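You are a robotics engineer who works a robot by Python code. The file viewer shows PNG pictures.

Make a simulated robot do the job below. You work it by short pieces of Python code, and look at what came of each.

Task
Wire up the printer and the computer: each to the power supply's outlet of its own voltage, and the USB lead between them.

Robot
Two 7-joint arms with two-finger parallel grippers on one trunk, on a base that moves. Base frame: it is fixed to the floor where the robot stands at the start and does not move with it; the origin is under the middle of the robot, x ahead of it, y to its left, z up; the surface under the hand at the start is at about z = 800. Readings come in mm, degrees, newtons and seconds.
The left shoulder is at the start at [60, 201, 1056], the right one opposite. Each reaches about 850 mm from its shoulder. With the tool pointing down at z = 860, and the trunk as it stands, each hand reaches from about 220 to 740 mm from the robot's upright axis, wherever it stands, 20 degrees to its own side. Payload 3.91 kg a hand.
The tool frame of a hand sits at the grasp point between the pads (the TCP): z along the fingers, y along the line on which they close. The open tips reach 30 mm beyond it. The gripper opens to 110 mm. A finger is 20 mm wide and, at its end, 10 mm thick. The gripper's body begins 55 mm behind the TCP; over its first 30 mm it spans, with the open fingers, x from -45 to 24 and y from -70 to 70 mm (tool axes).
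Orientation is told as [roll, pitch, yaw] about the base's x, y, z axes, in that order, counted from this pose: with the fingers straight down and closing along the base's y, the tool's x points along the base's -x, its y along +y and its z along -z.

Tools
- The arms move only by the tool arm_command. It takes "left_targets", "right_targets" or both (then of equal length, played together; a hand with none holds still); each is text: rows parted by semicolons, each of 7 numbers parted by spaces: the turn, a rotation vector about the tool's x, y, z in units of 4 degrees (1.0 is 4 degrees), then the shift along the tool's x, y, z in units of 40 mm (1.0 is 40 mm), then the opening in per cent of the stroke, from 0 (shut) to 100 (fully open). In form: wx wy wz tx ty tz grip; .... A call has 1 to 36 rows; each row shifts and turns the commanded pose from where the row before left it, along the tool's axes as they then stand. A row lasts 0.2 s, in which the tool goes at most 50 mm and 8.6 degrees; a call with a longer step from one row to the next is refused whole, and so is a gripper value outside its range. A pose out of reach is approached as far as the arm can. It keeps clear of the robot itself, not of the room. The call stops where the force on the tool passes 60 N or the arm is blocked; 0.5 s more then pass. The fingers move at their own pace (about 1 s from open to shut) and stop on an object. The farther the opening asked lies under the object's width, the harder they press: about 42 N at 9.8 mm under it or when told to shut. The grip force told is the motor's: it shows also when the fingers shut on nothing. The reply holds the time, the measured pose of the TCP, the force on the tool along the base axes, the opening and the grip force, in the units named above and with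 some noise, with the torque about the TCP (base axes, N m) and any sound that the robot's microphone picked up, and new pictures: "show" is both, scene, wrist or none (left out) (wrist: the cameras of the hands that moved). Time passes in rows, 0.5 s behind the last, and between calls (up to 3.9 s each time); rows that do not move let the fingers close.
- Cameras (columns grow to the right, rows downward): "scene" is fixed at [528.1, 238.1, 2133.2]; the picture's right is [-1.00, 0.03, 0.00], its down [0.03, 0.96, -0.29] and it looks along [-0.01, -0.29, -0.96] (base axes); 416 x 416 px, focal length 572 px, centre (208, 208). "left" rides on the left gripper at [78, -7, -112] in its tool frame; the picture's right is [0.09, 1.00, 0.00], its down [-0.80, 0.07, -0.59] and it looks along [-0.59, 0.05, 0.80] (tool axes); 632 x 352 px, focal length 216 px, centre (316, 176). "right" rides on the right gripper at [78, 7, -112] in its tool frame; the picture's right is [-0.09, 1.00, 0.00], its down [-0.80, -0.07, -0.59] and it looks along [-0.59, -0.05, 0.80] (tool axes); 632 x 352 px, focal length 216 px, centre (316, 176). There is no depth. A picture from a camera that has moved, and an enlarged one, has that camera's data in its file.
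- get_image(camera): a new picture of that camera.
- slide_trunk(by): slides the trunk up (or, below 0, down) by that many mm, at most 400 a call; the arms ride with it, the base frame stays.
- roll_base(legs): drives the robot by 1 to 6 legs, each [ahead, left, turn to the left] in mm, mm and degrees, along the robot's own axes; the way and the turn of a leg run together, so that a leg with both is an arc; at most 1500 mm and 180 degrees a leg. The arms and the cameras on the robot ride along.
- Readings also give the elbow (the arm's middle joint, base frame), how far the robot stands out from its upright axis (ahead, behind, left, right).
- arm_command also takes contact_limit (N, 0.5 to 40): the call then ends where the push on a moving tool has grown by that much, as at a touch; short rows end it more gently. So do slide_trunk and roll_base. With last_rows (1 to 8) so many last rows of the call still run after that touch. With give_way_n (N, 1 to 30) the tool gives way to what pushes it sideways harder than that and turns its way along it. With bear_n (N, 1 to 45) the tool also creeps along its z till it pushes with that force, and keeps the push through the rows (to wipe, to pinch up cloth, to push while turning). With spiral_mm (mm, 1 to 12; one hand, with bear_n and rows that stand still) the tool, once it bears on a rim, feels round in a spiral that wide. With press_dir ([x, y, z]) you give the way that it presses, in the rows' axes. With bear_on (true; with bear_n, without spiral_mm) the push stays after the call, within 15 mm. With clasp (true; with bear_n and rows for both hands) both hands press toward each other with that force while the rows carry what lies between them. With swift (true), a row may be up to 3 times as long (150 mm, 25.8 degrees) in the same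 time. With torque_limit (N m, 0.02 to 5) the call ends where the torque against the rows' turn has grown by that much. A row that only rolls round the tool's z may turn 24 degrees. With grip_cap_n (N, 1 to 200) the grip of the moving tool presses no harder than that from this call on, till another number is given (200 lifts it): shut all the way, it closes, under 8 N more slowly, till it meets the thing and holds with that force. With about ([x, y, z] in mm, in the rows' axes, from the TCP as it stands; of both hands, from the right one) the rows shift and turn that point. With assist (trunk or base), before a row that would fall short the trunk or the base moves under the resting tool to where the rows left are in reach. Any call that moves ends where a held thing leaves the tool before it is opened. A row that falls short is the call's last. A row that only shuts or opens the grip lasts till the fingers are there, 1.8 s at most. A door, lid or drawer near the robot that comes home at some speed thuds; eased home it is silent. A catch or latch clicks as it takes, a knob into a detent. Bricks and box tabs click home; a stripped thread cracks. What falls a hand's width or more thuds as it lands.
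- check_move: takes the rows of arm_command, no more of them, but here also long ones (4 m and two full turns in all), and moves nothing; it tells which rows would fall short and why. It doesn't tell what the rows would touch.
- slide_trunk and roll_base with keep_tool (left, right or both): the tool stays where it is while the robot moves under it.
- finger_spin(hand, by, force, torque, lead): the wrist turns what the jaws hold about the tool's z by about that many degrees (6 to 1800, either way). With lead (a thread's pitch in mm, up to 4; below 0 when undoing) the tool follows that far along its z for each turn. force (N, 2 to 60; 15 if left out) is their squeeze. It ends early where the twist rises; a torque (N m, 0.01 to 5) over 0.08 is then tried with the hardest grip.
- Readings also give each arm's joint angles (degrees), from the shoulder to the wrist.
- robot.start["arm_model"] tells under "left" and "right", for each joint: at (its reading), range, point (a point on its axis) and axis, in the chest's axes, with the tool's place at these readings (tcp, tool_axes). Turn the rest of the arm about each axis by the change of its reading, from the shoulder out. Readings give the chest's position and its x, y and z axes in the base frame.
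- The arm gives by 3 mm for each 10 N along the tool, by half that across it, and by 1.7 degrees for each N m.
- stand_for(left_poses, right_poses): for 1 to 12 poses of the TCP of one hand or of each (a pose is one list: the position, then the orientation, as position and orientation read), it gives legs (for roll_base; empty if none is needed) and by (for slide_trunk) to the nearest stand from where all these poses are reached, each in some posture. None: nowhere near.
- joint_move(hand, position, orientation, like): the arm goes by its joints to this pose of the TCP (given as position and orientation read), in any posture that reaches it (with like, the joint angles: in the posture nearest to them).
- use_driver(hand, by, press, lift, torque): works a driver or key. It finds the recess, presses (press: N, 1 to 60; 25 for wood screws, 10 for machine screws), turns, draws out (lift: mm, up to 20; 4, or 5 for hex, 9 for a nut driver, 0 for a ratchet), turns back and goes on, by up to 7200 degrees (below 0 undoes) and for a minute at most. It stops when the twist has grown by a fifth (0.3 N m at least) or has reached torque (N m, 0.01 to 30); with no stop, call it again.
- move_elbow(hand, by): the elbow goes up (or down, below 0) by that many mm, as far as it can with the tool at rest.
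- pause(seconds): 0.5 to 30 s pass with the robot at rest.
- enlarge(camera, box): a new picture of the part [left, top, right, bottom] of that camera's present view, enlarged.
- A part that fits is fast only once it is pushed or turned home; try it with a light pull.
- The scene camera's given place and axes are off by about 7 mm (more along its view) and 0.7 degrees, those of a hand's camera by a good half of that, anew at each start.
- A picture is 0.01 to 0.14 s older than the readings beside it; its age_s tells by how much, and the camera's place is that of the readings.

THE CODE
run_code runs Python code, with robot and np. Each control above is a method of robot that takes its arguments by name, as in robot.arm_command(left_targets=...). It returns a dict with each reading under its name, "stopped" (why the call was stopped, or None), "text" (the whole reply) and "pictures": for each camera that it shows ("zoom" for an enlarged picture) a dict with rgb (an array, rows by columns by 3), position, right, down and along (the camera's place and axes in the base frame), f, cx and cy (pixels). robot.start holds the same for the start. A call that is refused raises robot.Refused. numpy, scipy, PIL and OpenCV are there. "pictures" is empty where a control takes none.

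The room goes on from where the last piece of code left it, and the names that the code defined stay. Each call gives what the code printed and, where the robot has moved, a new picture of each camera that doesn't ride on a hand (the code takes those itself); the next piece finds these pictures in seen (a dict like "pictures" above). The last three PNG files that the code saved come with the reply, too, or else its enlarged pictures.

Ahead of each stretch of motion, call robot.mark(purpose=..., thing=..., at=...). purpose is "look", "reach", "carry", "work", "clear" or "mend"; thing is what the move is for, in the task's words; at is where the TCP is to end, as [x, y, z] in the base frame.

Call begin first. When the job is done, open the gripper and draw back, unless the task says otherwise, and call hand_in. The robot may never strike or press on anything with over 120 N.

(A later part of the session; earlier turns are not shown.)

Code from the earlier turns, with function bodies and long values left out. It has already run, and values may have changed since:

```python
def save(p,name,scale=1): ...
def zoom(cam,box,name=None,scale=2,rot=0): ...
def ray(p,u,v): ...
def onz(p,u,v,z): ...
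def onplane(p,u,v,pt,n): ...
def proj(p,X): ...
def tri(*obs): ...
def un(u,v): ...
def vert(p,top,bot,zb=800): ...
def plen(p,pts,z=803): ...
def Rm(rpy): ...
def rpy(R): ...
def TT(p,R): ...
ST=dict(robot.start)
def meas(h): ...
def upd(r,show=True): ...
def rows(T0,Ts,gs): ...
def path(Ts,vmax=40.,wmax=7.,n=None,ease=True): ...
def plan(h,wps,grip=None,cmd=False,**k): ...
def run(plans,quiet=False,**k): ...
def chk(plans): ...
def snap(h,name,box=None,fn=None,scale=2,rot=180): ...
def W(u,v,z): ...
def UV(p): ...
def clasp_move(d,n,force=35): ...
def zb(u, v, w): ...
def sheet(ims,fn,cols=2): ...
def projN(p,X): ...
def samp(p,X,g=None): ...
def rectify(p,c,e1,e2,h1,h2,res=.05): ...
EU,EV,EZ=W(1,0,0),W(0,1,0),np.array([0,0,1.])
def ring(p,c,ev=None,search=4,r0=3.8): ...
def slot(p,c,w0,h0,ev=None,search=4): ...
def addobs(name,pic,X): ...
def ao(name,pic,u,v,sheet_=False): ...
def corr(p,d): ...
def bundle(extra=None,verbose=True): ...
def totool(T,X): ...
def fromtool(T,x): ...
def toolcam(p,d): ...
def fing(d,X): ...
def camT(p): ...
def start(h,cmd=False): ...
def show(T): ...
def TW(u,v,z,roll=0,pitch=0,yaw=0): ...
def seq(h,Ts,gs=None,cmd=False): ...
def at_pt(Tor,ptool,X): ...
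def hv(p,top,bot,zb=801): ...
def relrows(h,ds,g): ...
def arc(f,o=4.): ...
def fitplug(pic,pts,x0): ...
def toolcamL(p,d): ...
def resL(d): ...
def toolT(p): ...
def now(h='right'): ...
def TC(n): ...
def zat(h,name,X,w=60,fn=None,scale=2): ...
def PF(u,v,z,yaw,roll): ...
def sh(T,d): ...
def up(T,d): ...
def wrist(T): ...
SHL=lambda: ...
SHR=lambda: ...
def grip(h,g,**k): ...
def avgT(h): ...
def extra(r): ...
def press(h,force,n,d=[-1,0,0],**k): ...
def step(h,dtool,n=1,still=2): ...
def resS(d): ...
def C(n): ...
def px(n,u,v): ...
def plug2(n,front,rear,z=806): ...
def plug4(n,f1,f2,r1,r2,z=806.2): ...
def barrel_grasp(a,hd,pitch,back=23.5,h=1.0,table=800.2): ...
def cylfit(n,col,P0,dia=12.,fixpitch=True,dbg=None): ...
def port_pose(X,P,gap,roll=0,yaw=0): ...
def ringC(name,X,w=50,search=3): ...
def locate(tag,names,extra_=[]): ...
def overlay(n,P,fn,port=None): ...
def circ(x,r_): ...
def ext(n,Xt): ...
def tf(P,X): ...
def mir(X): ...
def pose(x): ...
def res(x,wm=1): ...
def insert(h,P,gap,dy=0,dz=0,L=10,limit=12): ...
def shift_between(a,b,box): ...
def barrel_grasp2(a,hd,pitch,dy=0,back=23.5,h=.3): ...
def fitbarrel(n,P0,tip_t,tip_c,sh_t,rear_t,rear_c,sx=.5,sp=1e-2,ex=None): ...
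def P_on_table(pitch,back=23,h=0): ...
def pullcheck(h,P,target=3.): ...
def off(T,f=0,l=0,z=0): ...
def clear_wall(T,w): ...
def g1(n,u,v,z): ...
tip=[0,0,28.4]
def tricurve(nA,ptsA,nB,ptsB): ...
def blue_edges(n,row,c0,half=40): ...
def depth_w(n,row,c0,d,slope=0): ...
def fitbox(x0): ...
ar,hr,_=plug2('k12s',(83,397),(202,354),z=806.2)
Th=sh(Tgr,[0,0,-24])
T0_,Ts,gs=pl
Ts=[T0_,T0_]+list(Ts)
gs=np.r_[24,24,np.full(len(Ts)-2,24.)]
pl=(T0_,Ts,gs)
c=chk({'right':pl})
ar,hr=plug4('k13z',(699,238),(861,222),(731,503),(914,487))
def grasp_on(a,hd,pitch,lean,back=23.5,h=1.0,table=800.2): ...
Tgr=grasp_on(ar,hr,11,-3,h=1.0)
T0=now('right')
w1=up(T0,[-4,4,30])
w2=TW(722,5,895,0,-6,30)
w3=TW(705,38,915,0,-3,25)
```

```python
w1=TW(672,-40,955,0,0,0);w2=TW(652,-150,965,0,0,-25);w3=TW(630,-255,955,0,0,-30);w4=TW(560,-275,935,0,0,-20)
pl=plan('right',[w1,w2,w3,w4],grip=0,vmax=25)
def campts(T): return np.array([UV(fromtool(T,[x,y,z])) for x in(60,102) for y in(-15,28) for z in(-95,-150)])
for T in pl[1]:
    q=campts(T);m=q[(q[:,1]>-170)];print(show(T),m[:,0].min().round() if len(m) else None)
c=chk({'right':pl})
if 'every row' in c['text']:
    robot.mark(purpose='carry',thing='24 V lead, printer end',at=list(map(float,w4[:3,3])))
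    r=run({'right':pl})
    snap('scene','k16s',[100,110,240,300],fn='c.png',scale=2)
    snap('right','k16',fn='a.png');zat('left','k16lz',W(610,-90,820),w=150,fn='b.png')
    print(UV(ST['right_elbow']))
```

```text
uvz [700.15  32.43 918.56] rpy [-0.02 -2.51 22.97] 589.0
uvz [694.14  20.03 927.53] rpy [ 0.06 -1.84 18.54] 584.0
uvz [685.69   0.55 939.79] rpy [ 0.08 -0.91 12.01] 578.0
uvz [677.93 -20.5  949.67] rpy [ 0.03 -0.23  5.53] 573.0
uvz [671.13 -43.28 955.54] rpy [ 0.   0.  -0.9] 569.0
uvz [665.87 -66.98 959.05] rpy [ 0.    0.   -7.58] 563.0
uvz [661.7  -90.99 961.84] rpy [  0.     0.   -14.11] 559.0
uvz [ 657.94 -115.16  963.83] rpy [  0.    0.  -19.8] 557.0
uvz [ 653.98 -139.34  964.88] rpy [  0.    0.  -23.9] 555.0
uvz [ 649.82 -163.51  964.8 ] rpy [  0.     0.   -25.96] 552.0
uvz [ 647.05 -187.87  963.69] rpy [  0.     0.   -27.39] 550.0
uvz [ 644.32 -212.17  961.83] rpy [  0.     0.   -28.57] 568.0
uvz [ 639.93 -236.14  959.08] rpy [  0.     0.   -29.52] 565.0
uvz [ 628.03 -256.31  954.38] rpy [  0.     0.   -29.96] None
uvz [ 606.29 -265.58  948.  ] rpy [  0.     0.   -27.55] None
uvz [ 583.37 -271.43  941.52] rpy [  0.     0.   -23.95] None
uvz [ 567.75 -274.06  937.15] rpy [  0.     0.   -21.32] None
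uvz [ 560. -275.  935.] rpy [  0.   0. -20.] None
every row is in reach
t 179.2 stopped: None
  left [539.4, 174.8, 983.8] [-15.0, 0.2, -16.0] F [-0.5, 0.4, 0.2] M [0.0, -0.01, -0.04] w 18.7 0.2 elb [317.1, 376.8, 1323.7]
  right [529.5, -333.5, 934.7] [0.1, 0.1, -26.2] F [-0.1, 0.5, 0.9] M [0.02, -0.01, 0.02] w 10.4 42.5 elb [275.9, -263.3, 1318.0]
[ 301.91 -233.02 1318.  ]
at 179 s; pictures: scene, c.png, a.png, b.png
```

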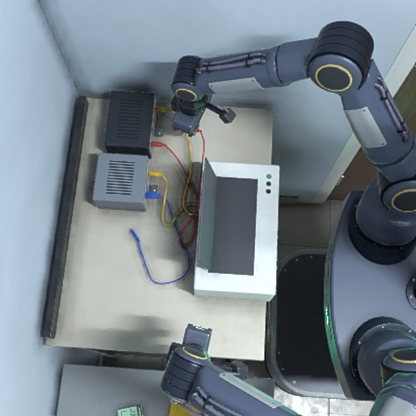

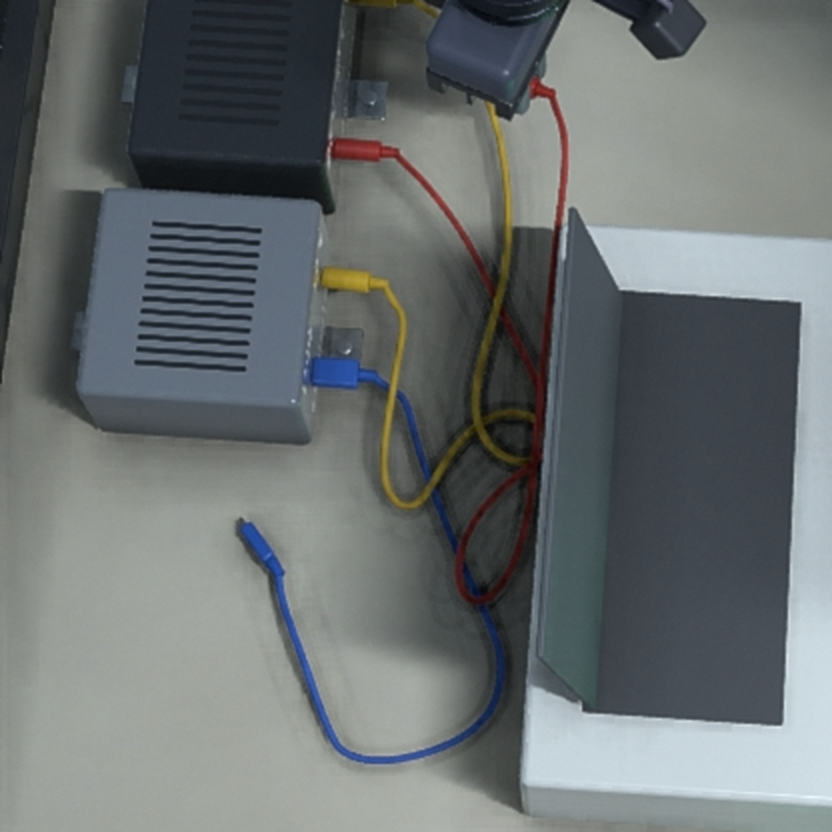

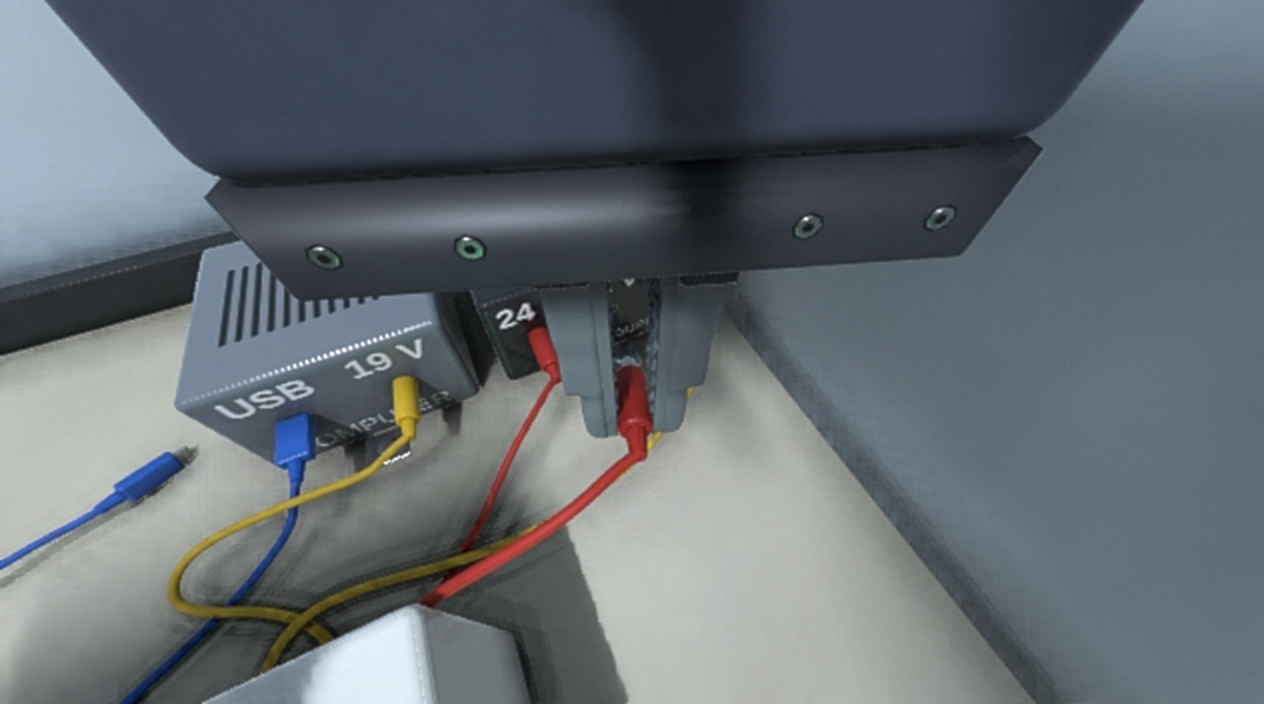

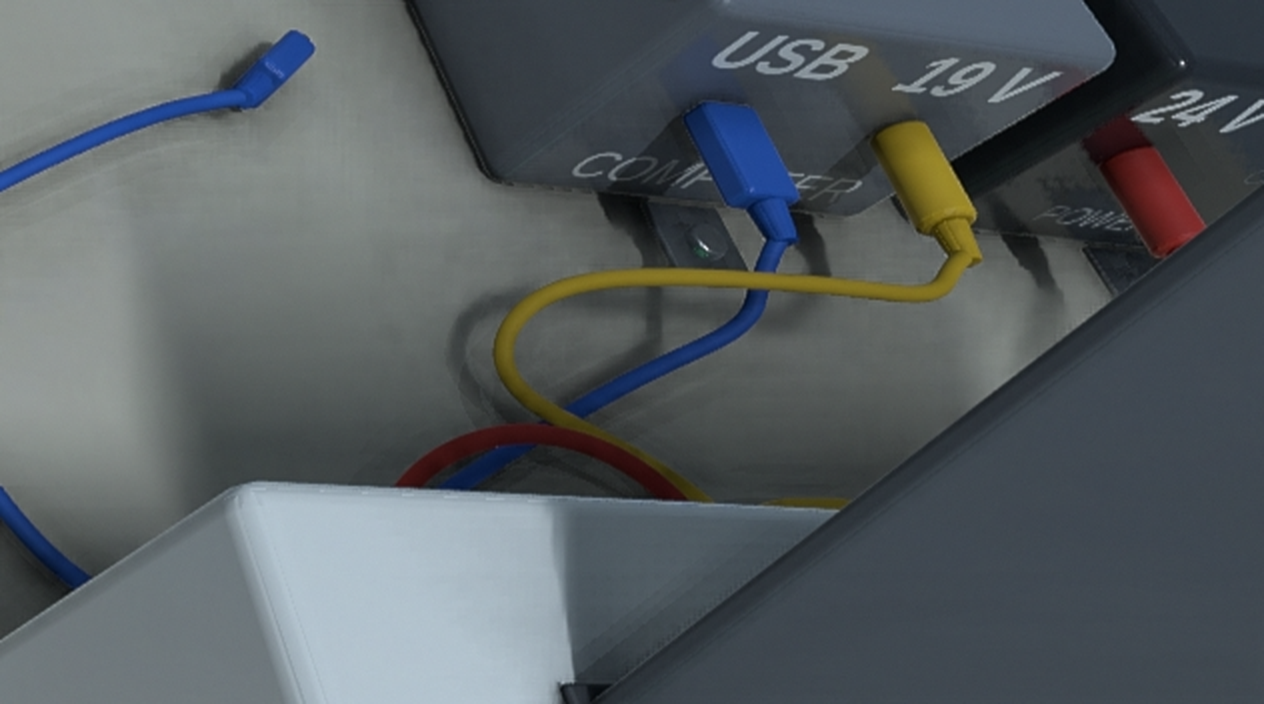

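```python
w1=TW(520,-278,905,0,0,-15);w2=TW(450,-262,880,0,-3,-10)
pl=plan('right',[w1,w2],grip=0,vmax=18)
c=chk({'right':pl})
if 'every row' in c['text']:
    robot.mark(purpose='carry',thing='24 V lead, printer end',at=list(map(float,w2[:3,3])))
    r=run({'right':pl})
    snap('scene','k17s',[130,110,270,270],fn='c.png',scale=2)
    snap('right','k17',fn='a.png')
    print(UV(ST['right_elbow']),ST['stands out'],ST['robot x, y, heading'])
    snap('scene','k17f',fn='b.png')
```

```text
every row is in reach
t 181.3 stopped: None
  left [539.3, 174.9, 983.9] [-15.0, 0.2, -16.0] F [-0.7, -0.1, 0.0] M [0.02, 0.03, 0.03] w 18.7 0.1 elb [317.1, 376.8, 1323.7]
  right [422.6, -309.0, 881.4] [0.1, -2.8, -16.1] F [0.5, 0.4, 0.3] M [0.02, -0.02, 0.0] w 10.4 41.4 elb [235.6, -267.7, 1339.4]
[ 262.29 -241.61 1339.4 ] [523.0, 287.0, 406.0, 394.0] [60.3, 64.8, -6.0]
at 181 s; pictures: scene, c.png, a.png, b.png
```

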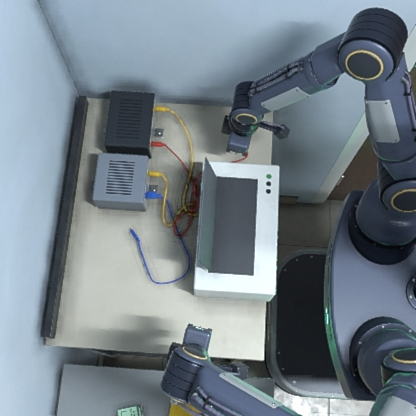

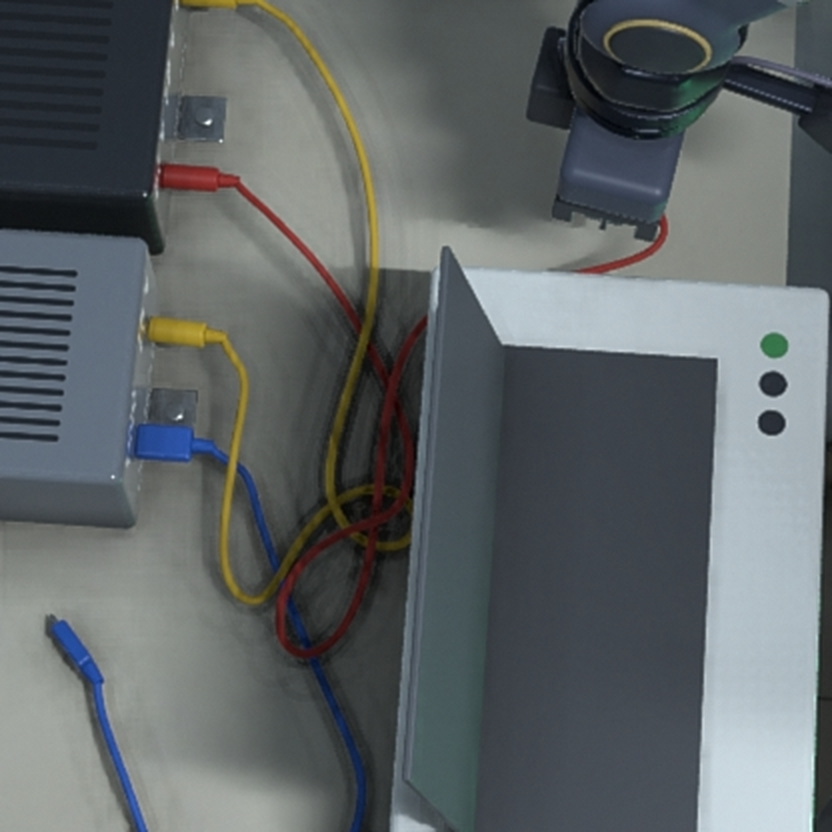

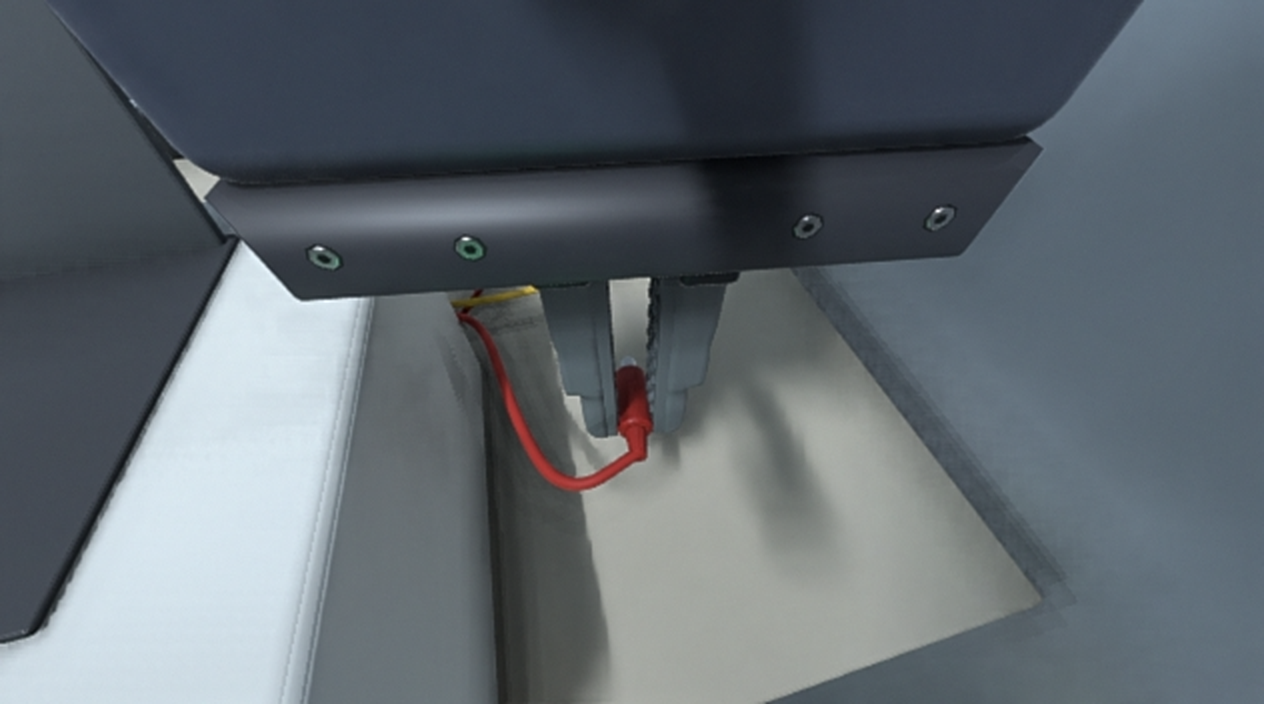

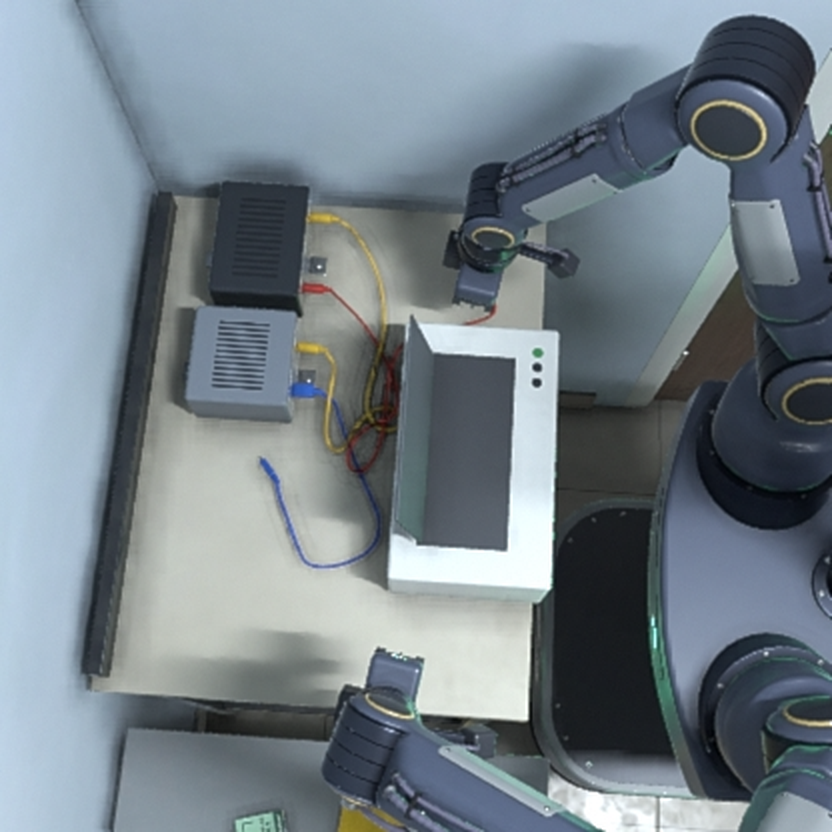

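```python
def pl6(T): return list(map(float,np.r_[T[:3,3],rpy(T[:3,:3])]))
Rp=[TW(300,-62,860,0,-11,0),TW(345,-62,860,0,-11,0),TW(300,-144,860,0,-11,0),TW(295,-230,865,0,-5,0)]
Lp=[TW(450,-20,940,-15,0,-60)]
try:
    r=robot.stand_for(right_poses=[pl6(T) for T in Rp],left_poses=[pl6(T) for T in Lp]);print(r['text'])
except Exception as e: print(e)
for n,pts in (('k17s',[(503,345),(717,359),(700,830),(478,830),(828,290),(445,247),(773,345)]),):
    print([UV(onz(C(n),*px(n,*a),911)).round(1) for a in pts])
print(UV(onz(C('k17s'),*px('k17s',445,247),1015)))
```

```text
legs: [[0.0, 0.0, -15.0]]
by: 0.0
[array([ 498.6, -160.4,  911. ]), array([ 404.6, -160. ,  911. ]), array([403.8,  49.6, 911. ]), array([496.4,  55.6, 911. ]), array([ 356.8, -195.5,  911. ]), array([ 527. , -204.9,  911. ]), array([ 380.2, -168.1,  911. ])]
[ 524.44 -162.61 1015.  ]
at 181 s; pictures: scene
```

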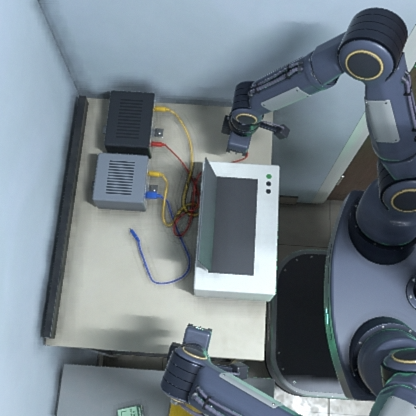

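```python
robot.mark(purpose='carry',thing='24 V lead, printer end',at=list(map(float,W(325,-262,880))))
r=robot.roll_base(legs=[[-125,0,0]]);upd(r);print(extra(r),ST['robot x, y, heading'])
print(show(now('right')),show(now('left')),UV(ST['right_elbow']))
snap('scene','k18s',[130,110,270,270],fn='c.png',scale=2)
snap('right','k18',fn='a.png');snap('left','k18l',fn='b.png')
```

```text
t 182.8 stopped: None
  left [418.7, 187.0, 984.6] [-15.0, 0.3, -15.9] F [0.0, -0.4, -0.4] M [0.01, 0.0, 0.01] w 18.7 0.0 elb [195.7, 386.6, 1322.1]
  right [302.4, -296.1, 880.5] [0.0, -2.8, -16.1] F [0.2, -0.2, 0.3] M [0.0, 0.02, -0.01] w 10.4 42.4 elb [115.8, -251.8, 1339.2]
['stops so far: 1, the hardest at 66 N'] [-56.9, 82.3, -6.1]
uvz [ 332.27 -261.21  879.82] rpy [-0.03 -2.71 -9.99] uvz [399.59 228.71 983.05] rpy [-14.93   0.24  -9.91] [ 141.49 -238.32 1339.2 ]
at 183 s; pictures: scene, c.png, a.png, b.png
```

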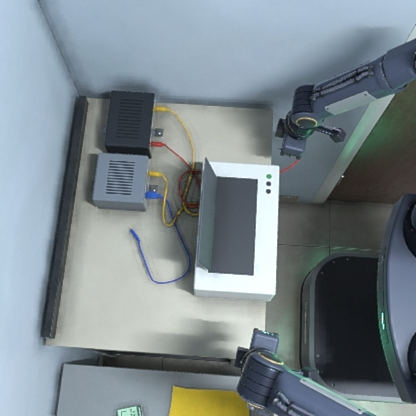

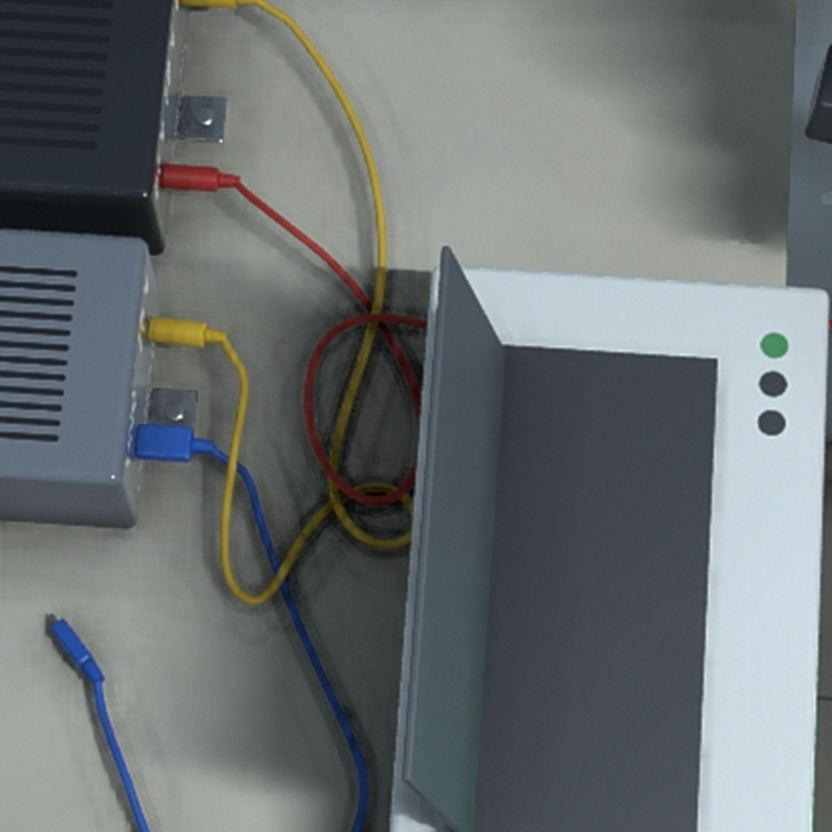

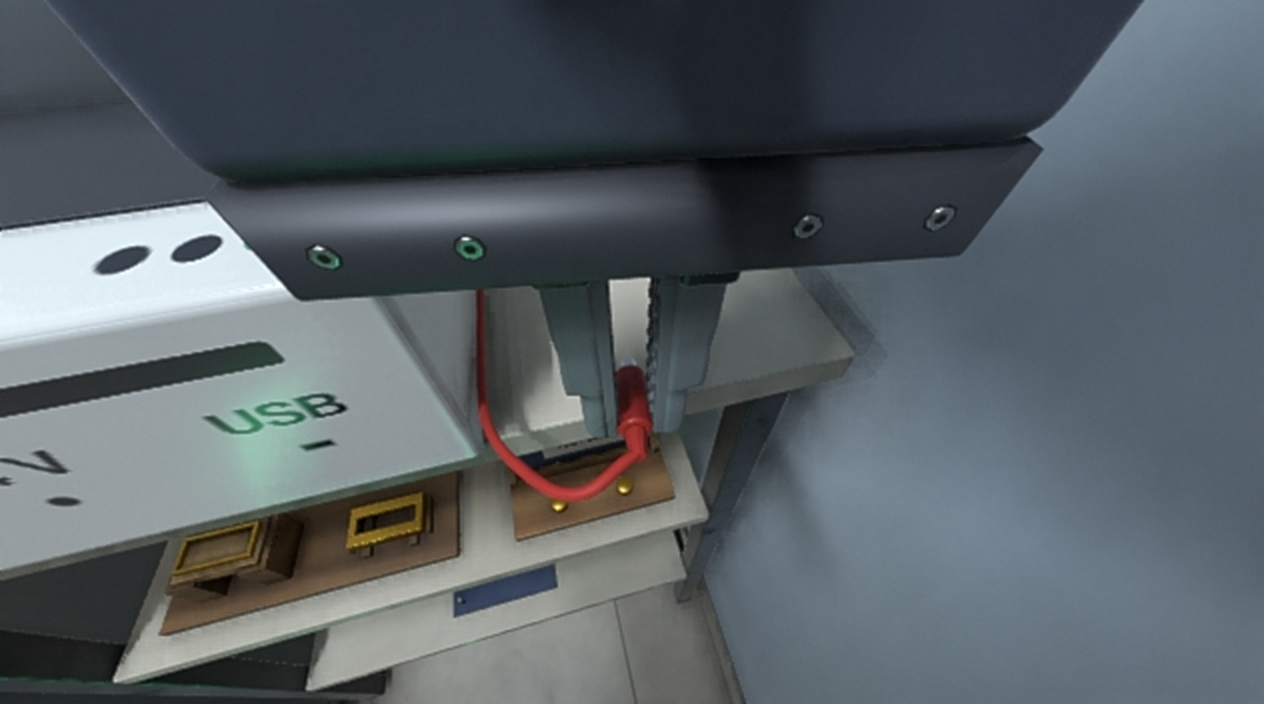

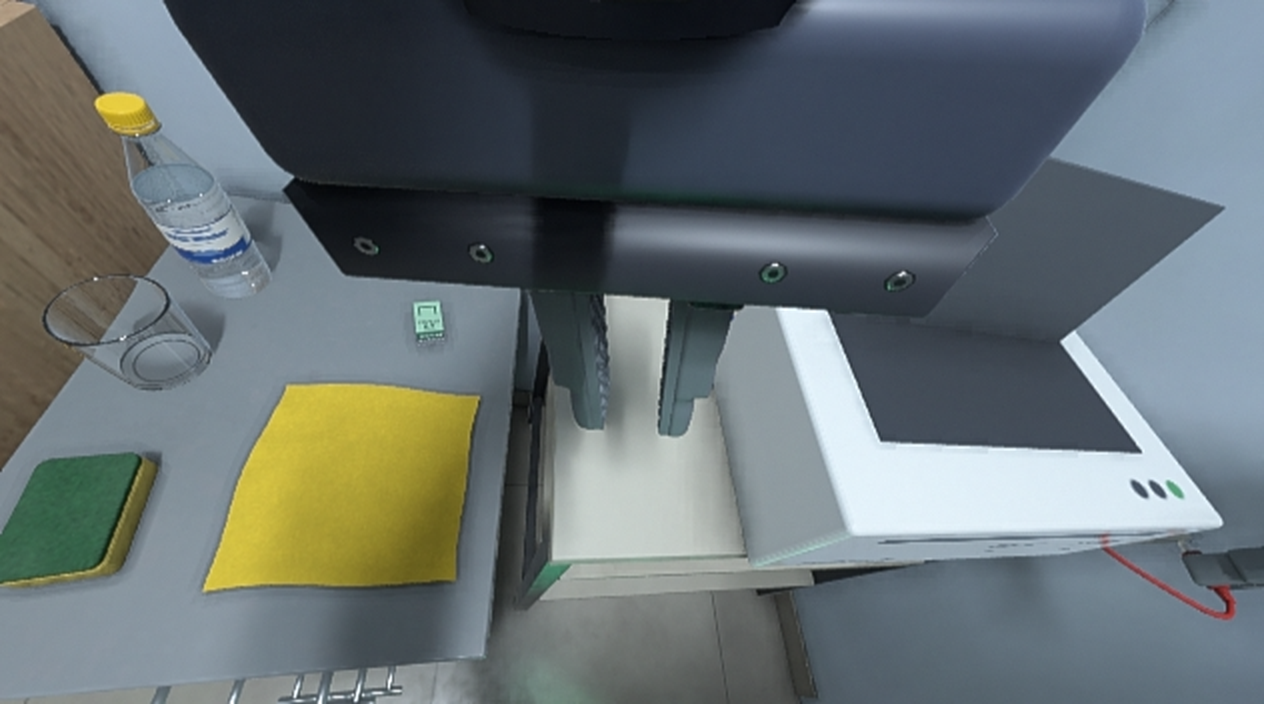

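```python
snap('right','k18u',zb(318,440,60),fn='a.png');snap('right','k18v',zb(70,495,60),fn='b.png')
for a in [(316,445),(65,502)]: print(UV(onplane(C('k18'),*un(*a),W(356.5,0,0),EU)))
print('bottom corner',g1('k18',478,457,800.2),g1('k18',0,572,800.2),'top',g1('k18',0,335,911))
snap('right','k18p',zb(635,405,110),fn='c.png')
```

```text
[ 356.5  -146.96  840.77]
[356.5  -67.6  840.57]
bottom corner [ 358.6 -193.9  800.2] [359.1  -8.7 800.2] top [ 356.7 -116.9  911. ]
at 183 s; pictures: a.png, b.png, c.png
```

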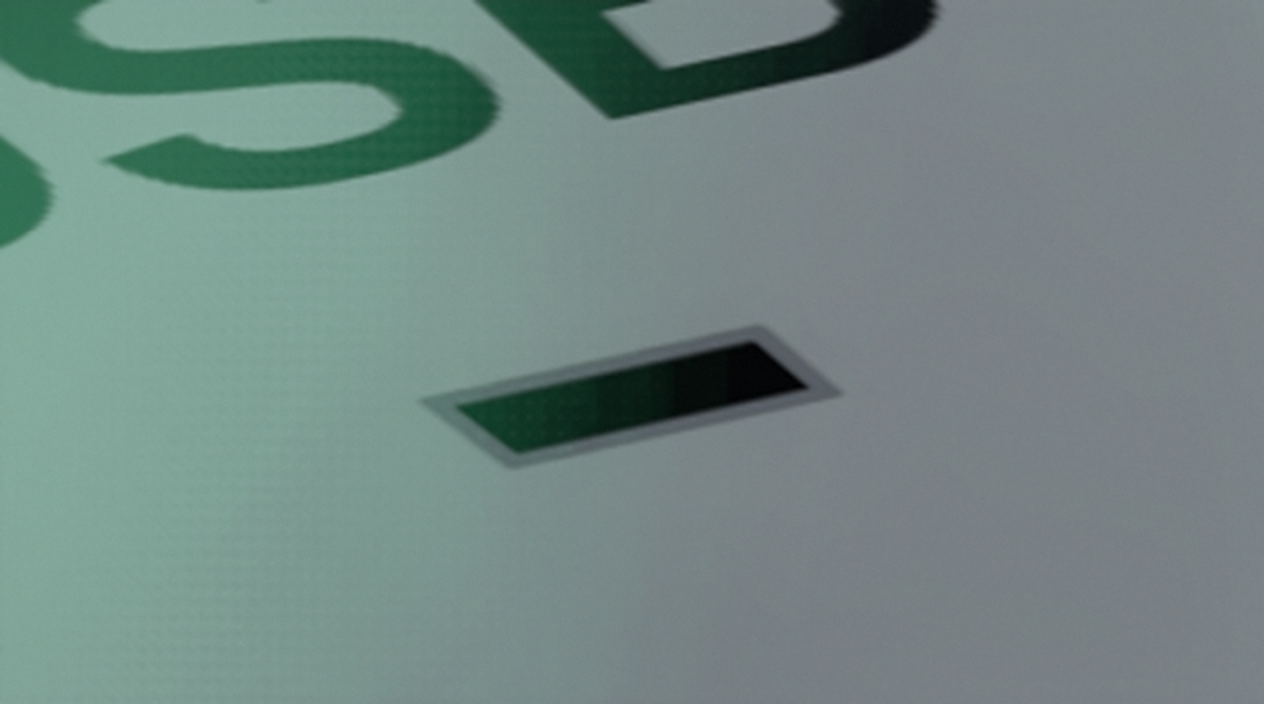

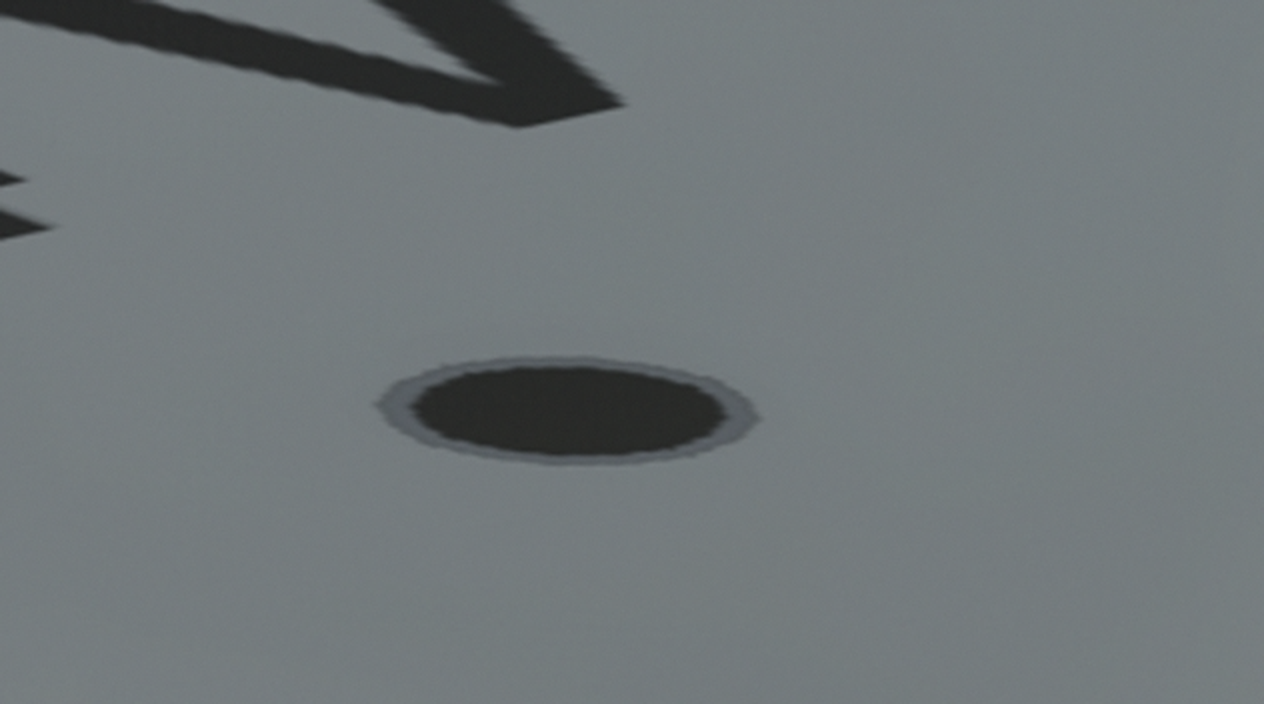

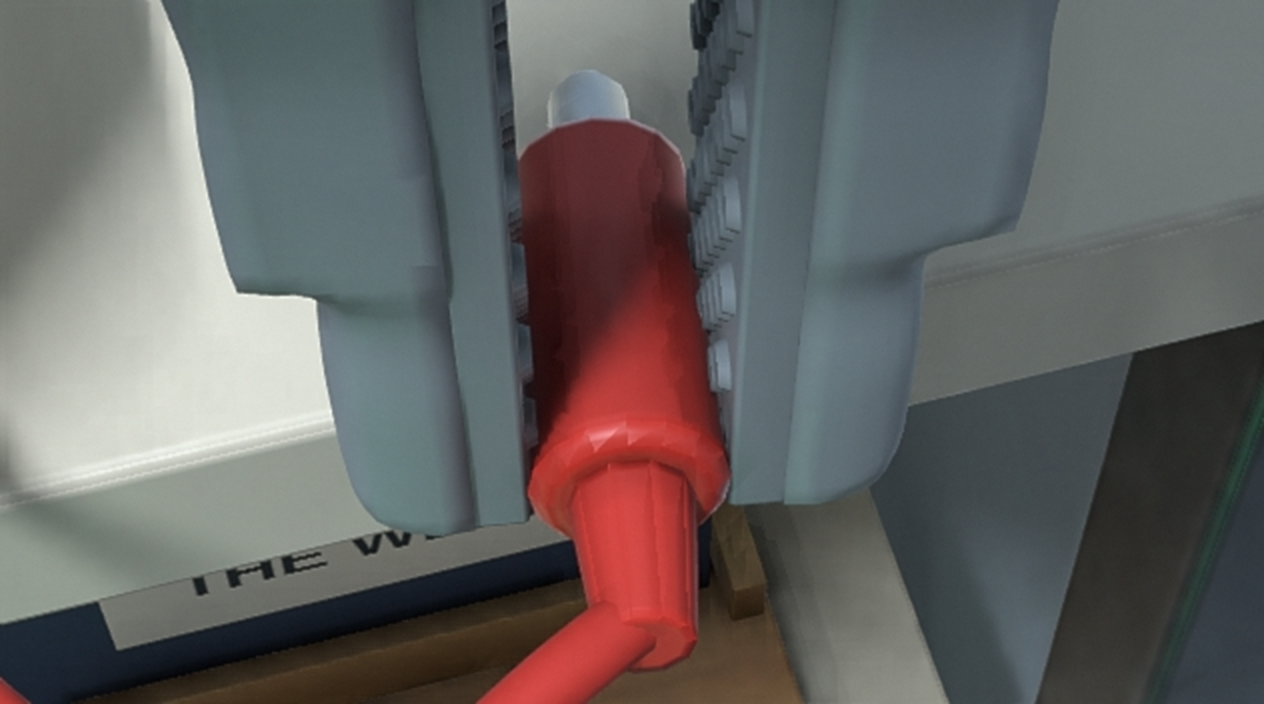

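```python
Pr=fitbarrel('k18p',P_on_table(11.2,23.5,1.2),69,588,118,419,629.5,sx=(5,.3),sp=.5);print(Pr.round(2))
X24=W(356.5,-67.6,840.3)
Tp=port_pose(X24,Pr,12);print(show(Tp))
w1=TW(296,-228,893,0,-5,5);w2=TW(284,-165,895,0,-8,15);w3=TW(296,-95,876,0,-10,8)
plR=plan('right',[w1,w2,w3,Tp],grip=0,vmax=20)
TL=at_pt(TW(0,0,0,0,-6,-80),tip,W(442,-15,921))
l1=at_pt(TW(0,0,0,-7,-3,-45),tip,W(425,110,955))
plL=plan('left',[l1,TL],grip=[5,0],n=len(plR[1]))
print(len(plR[1]),len(plL[1]))
c=chk({'right':plR,'left':plL})
if 'every row' in c['text']:
    robot.mark(purpose='carry',thing='24 V lead, printer end',at=list(map(float,Tp[:3,3])))
    r=run({'right':plR,'left':plL})
    print(show(now('right')),UV(ST['right_elbow']))
    snap('scene','k19s',[130,110,310,290],fn='c.png',scale=2)
    snap('right','k19',fn='a.png');snap('right','k19p',zb(635,385,110),fn='b.png')
```

```text
[-0.11 -0.29 -0.03 -0.12 -0.2 ] [ 0.18 -0.06 -0.4   0.28  0.05 -0.02 -0.1  -0.25 -0.2 ]
[[ -0.98  -0.    -0.2  -14.16]
 [ -0.     1.    -0.    -0.35]
 [  0.2    0.    -0.98  28.3 ]
 [  0.     0.     0.     1.  ]]
uvz [315.06 -67.31 865.27] rpy [ -0.   -11.32   0.2 ]
14 14
every row is in reach
t 186.7 stopped: None
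  left [435.2, -58.2, 950.1] [0.2, -5.8, -85.8] F [-0.1, -0.2, 0.0] M [0.03, -0.01, -0.04] w 0.2 32.2 elb [296.8, 229.4, 1249.8]
  right [305.2, -101.6, 867.0] [0.1, -11.4, -5.9] F [0.4, -0.5, -0.1] M [-0.04, 0.02, 0.0] w 10.4 41.5 elb [141.9, -132.5, 1354.3]
uvz [311.68 -67.1  866.37] rpy [ -0.13 -11.36   0.11] [ 154.97 -116.94 1354.3 ]
at 187 s; pictures: scene, c.png, a.png, b.png
```

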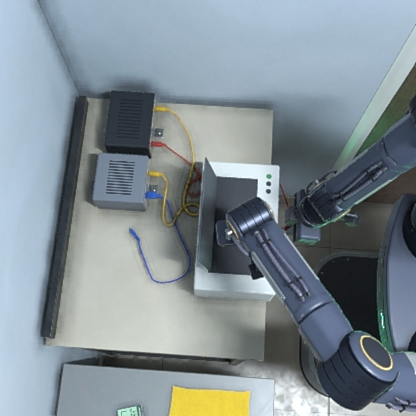

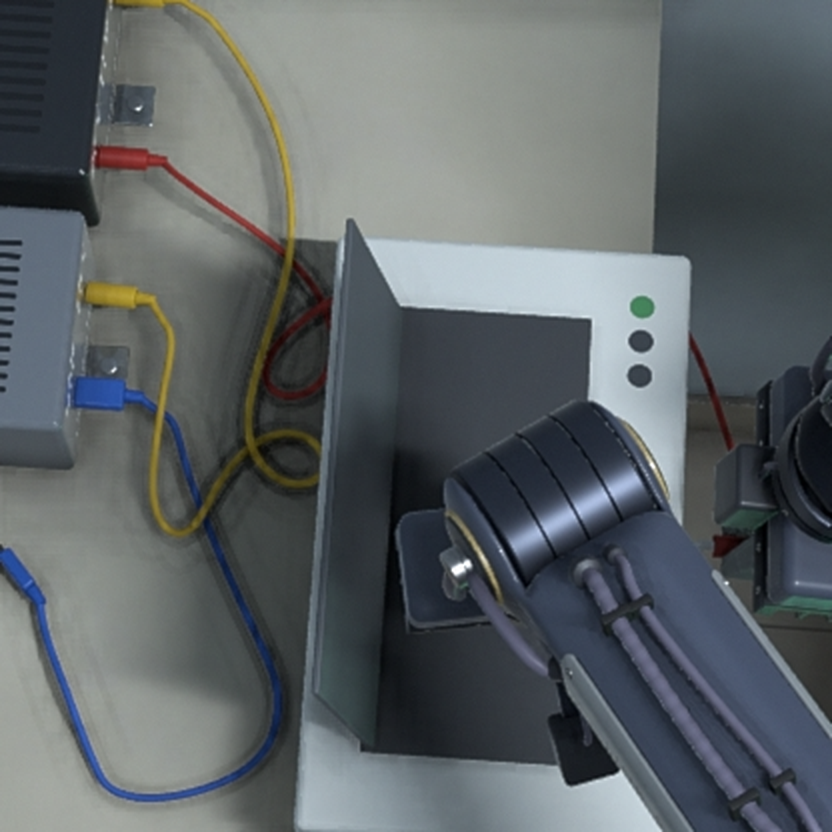

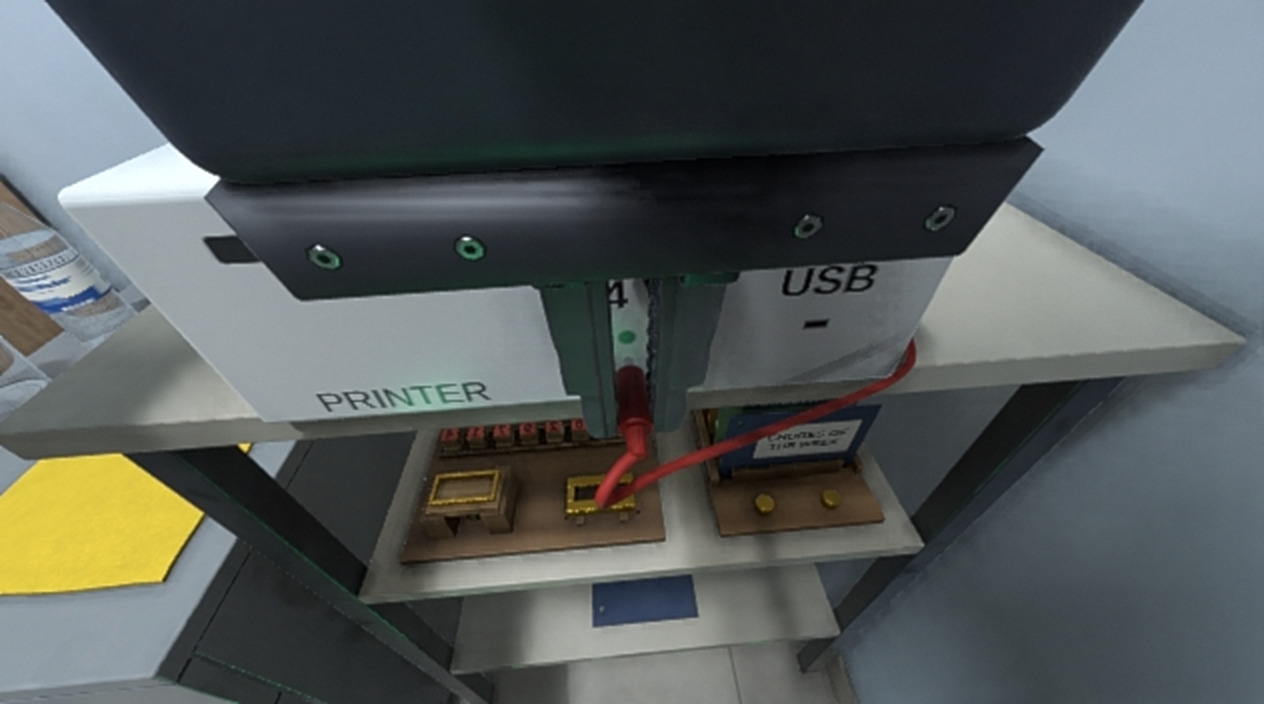

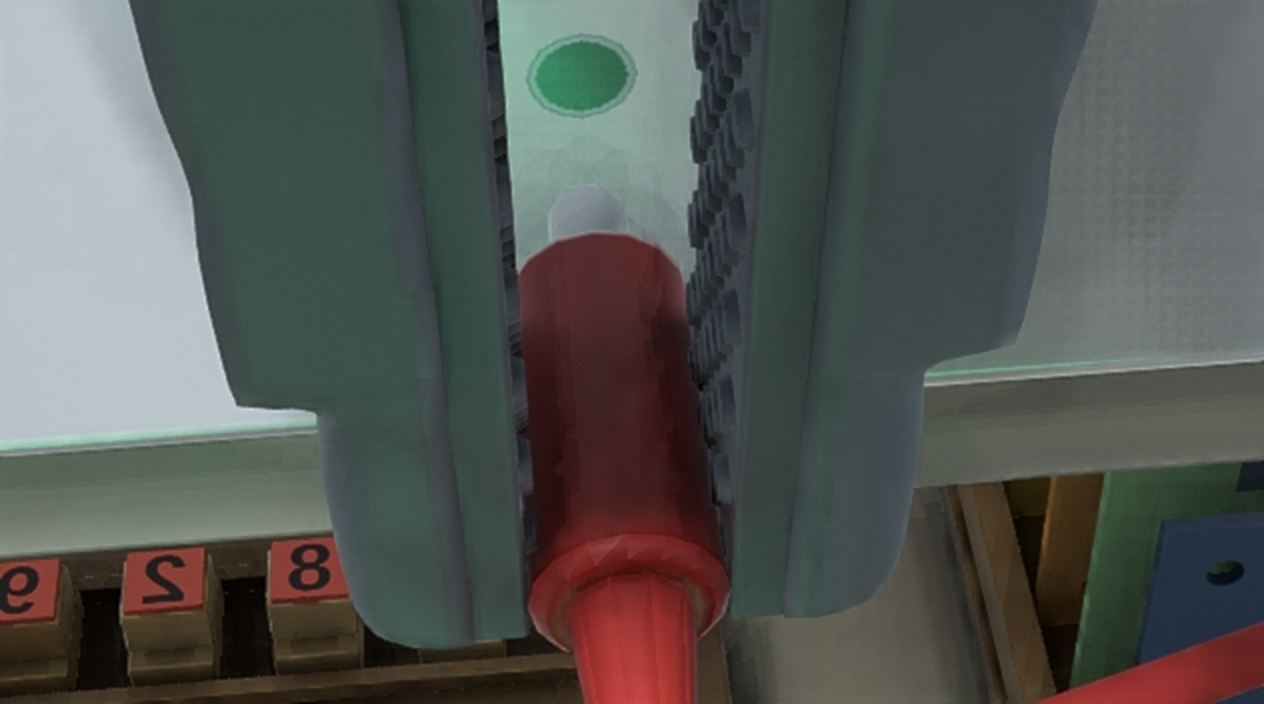

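```python
X,e=tri((C('k18v'),*un(568,411)),(C('k19p'),*un(581,76)));print('24V',UV(X),e)
zat('right','k19u',W(356.5,-147,840.5),w=60,fn='a.png')
TLn=now('left');print(show(TLn))
robot.mark(purpose='work',thing='printer',at=list(map(float,up(TLn,[0,0,-11])[:3,3])))
r=run({'left':relrows('left',[W(0,0,-d) for d in (3,6,8,10,12,14,16)],0)},contact_limit=5,quiet=True)
print(show(now('left')),ST['left_contact_force'],r['stopped'])
dv=TLn[:3,:3].T@np.array([0,0,-1.])
r=press('left',26,5,d=dv,bear_on=True)
snap('right','k20p',zb(635,385,110),fn='b.png')
```

```text
24V [355.86 -68.03 840.57] [0.7509598165049316, 0.7509598165050559]
uvz [439.85 -12.   950.33] rpy [  0.25  -5.89 -79.87]
uvz [439.03 -11.12 941.62] rpy [  0.26  -5.75 -79.83] [1.1, 0.0, -0.4] stopped in row 6 (left hand): the force on the tool changed by as much as was asked; the commanded pose now lies on the row's line, as far along as the tool got
moved [-0.05  0.5  -0.1 ] F [-3.06  3.3  25.1 ] mean [-1.33, 3.04, 20.81] M [0.31, 0.08, -0.01] ['stops so far: 1, the hardest at 66 N']
at 190 s; pictures: scene, a.png, b.png
```

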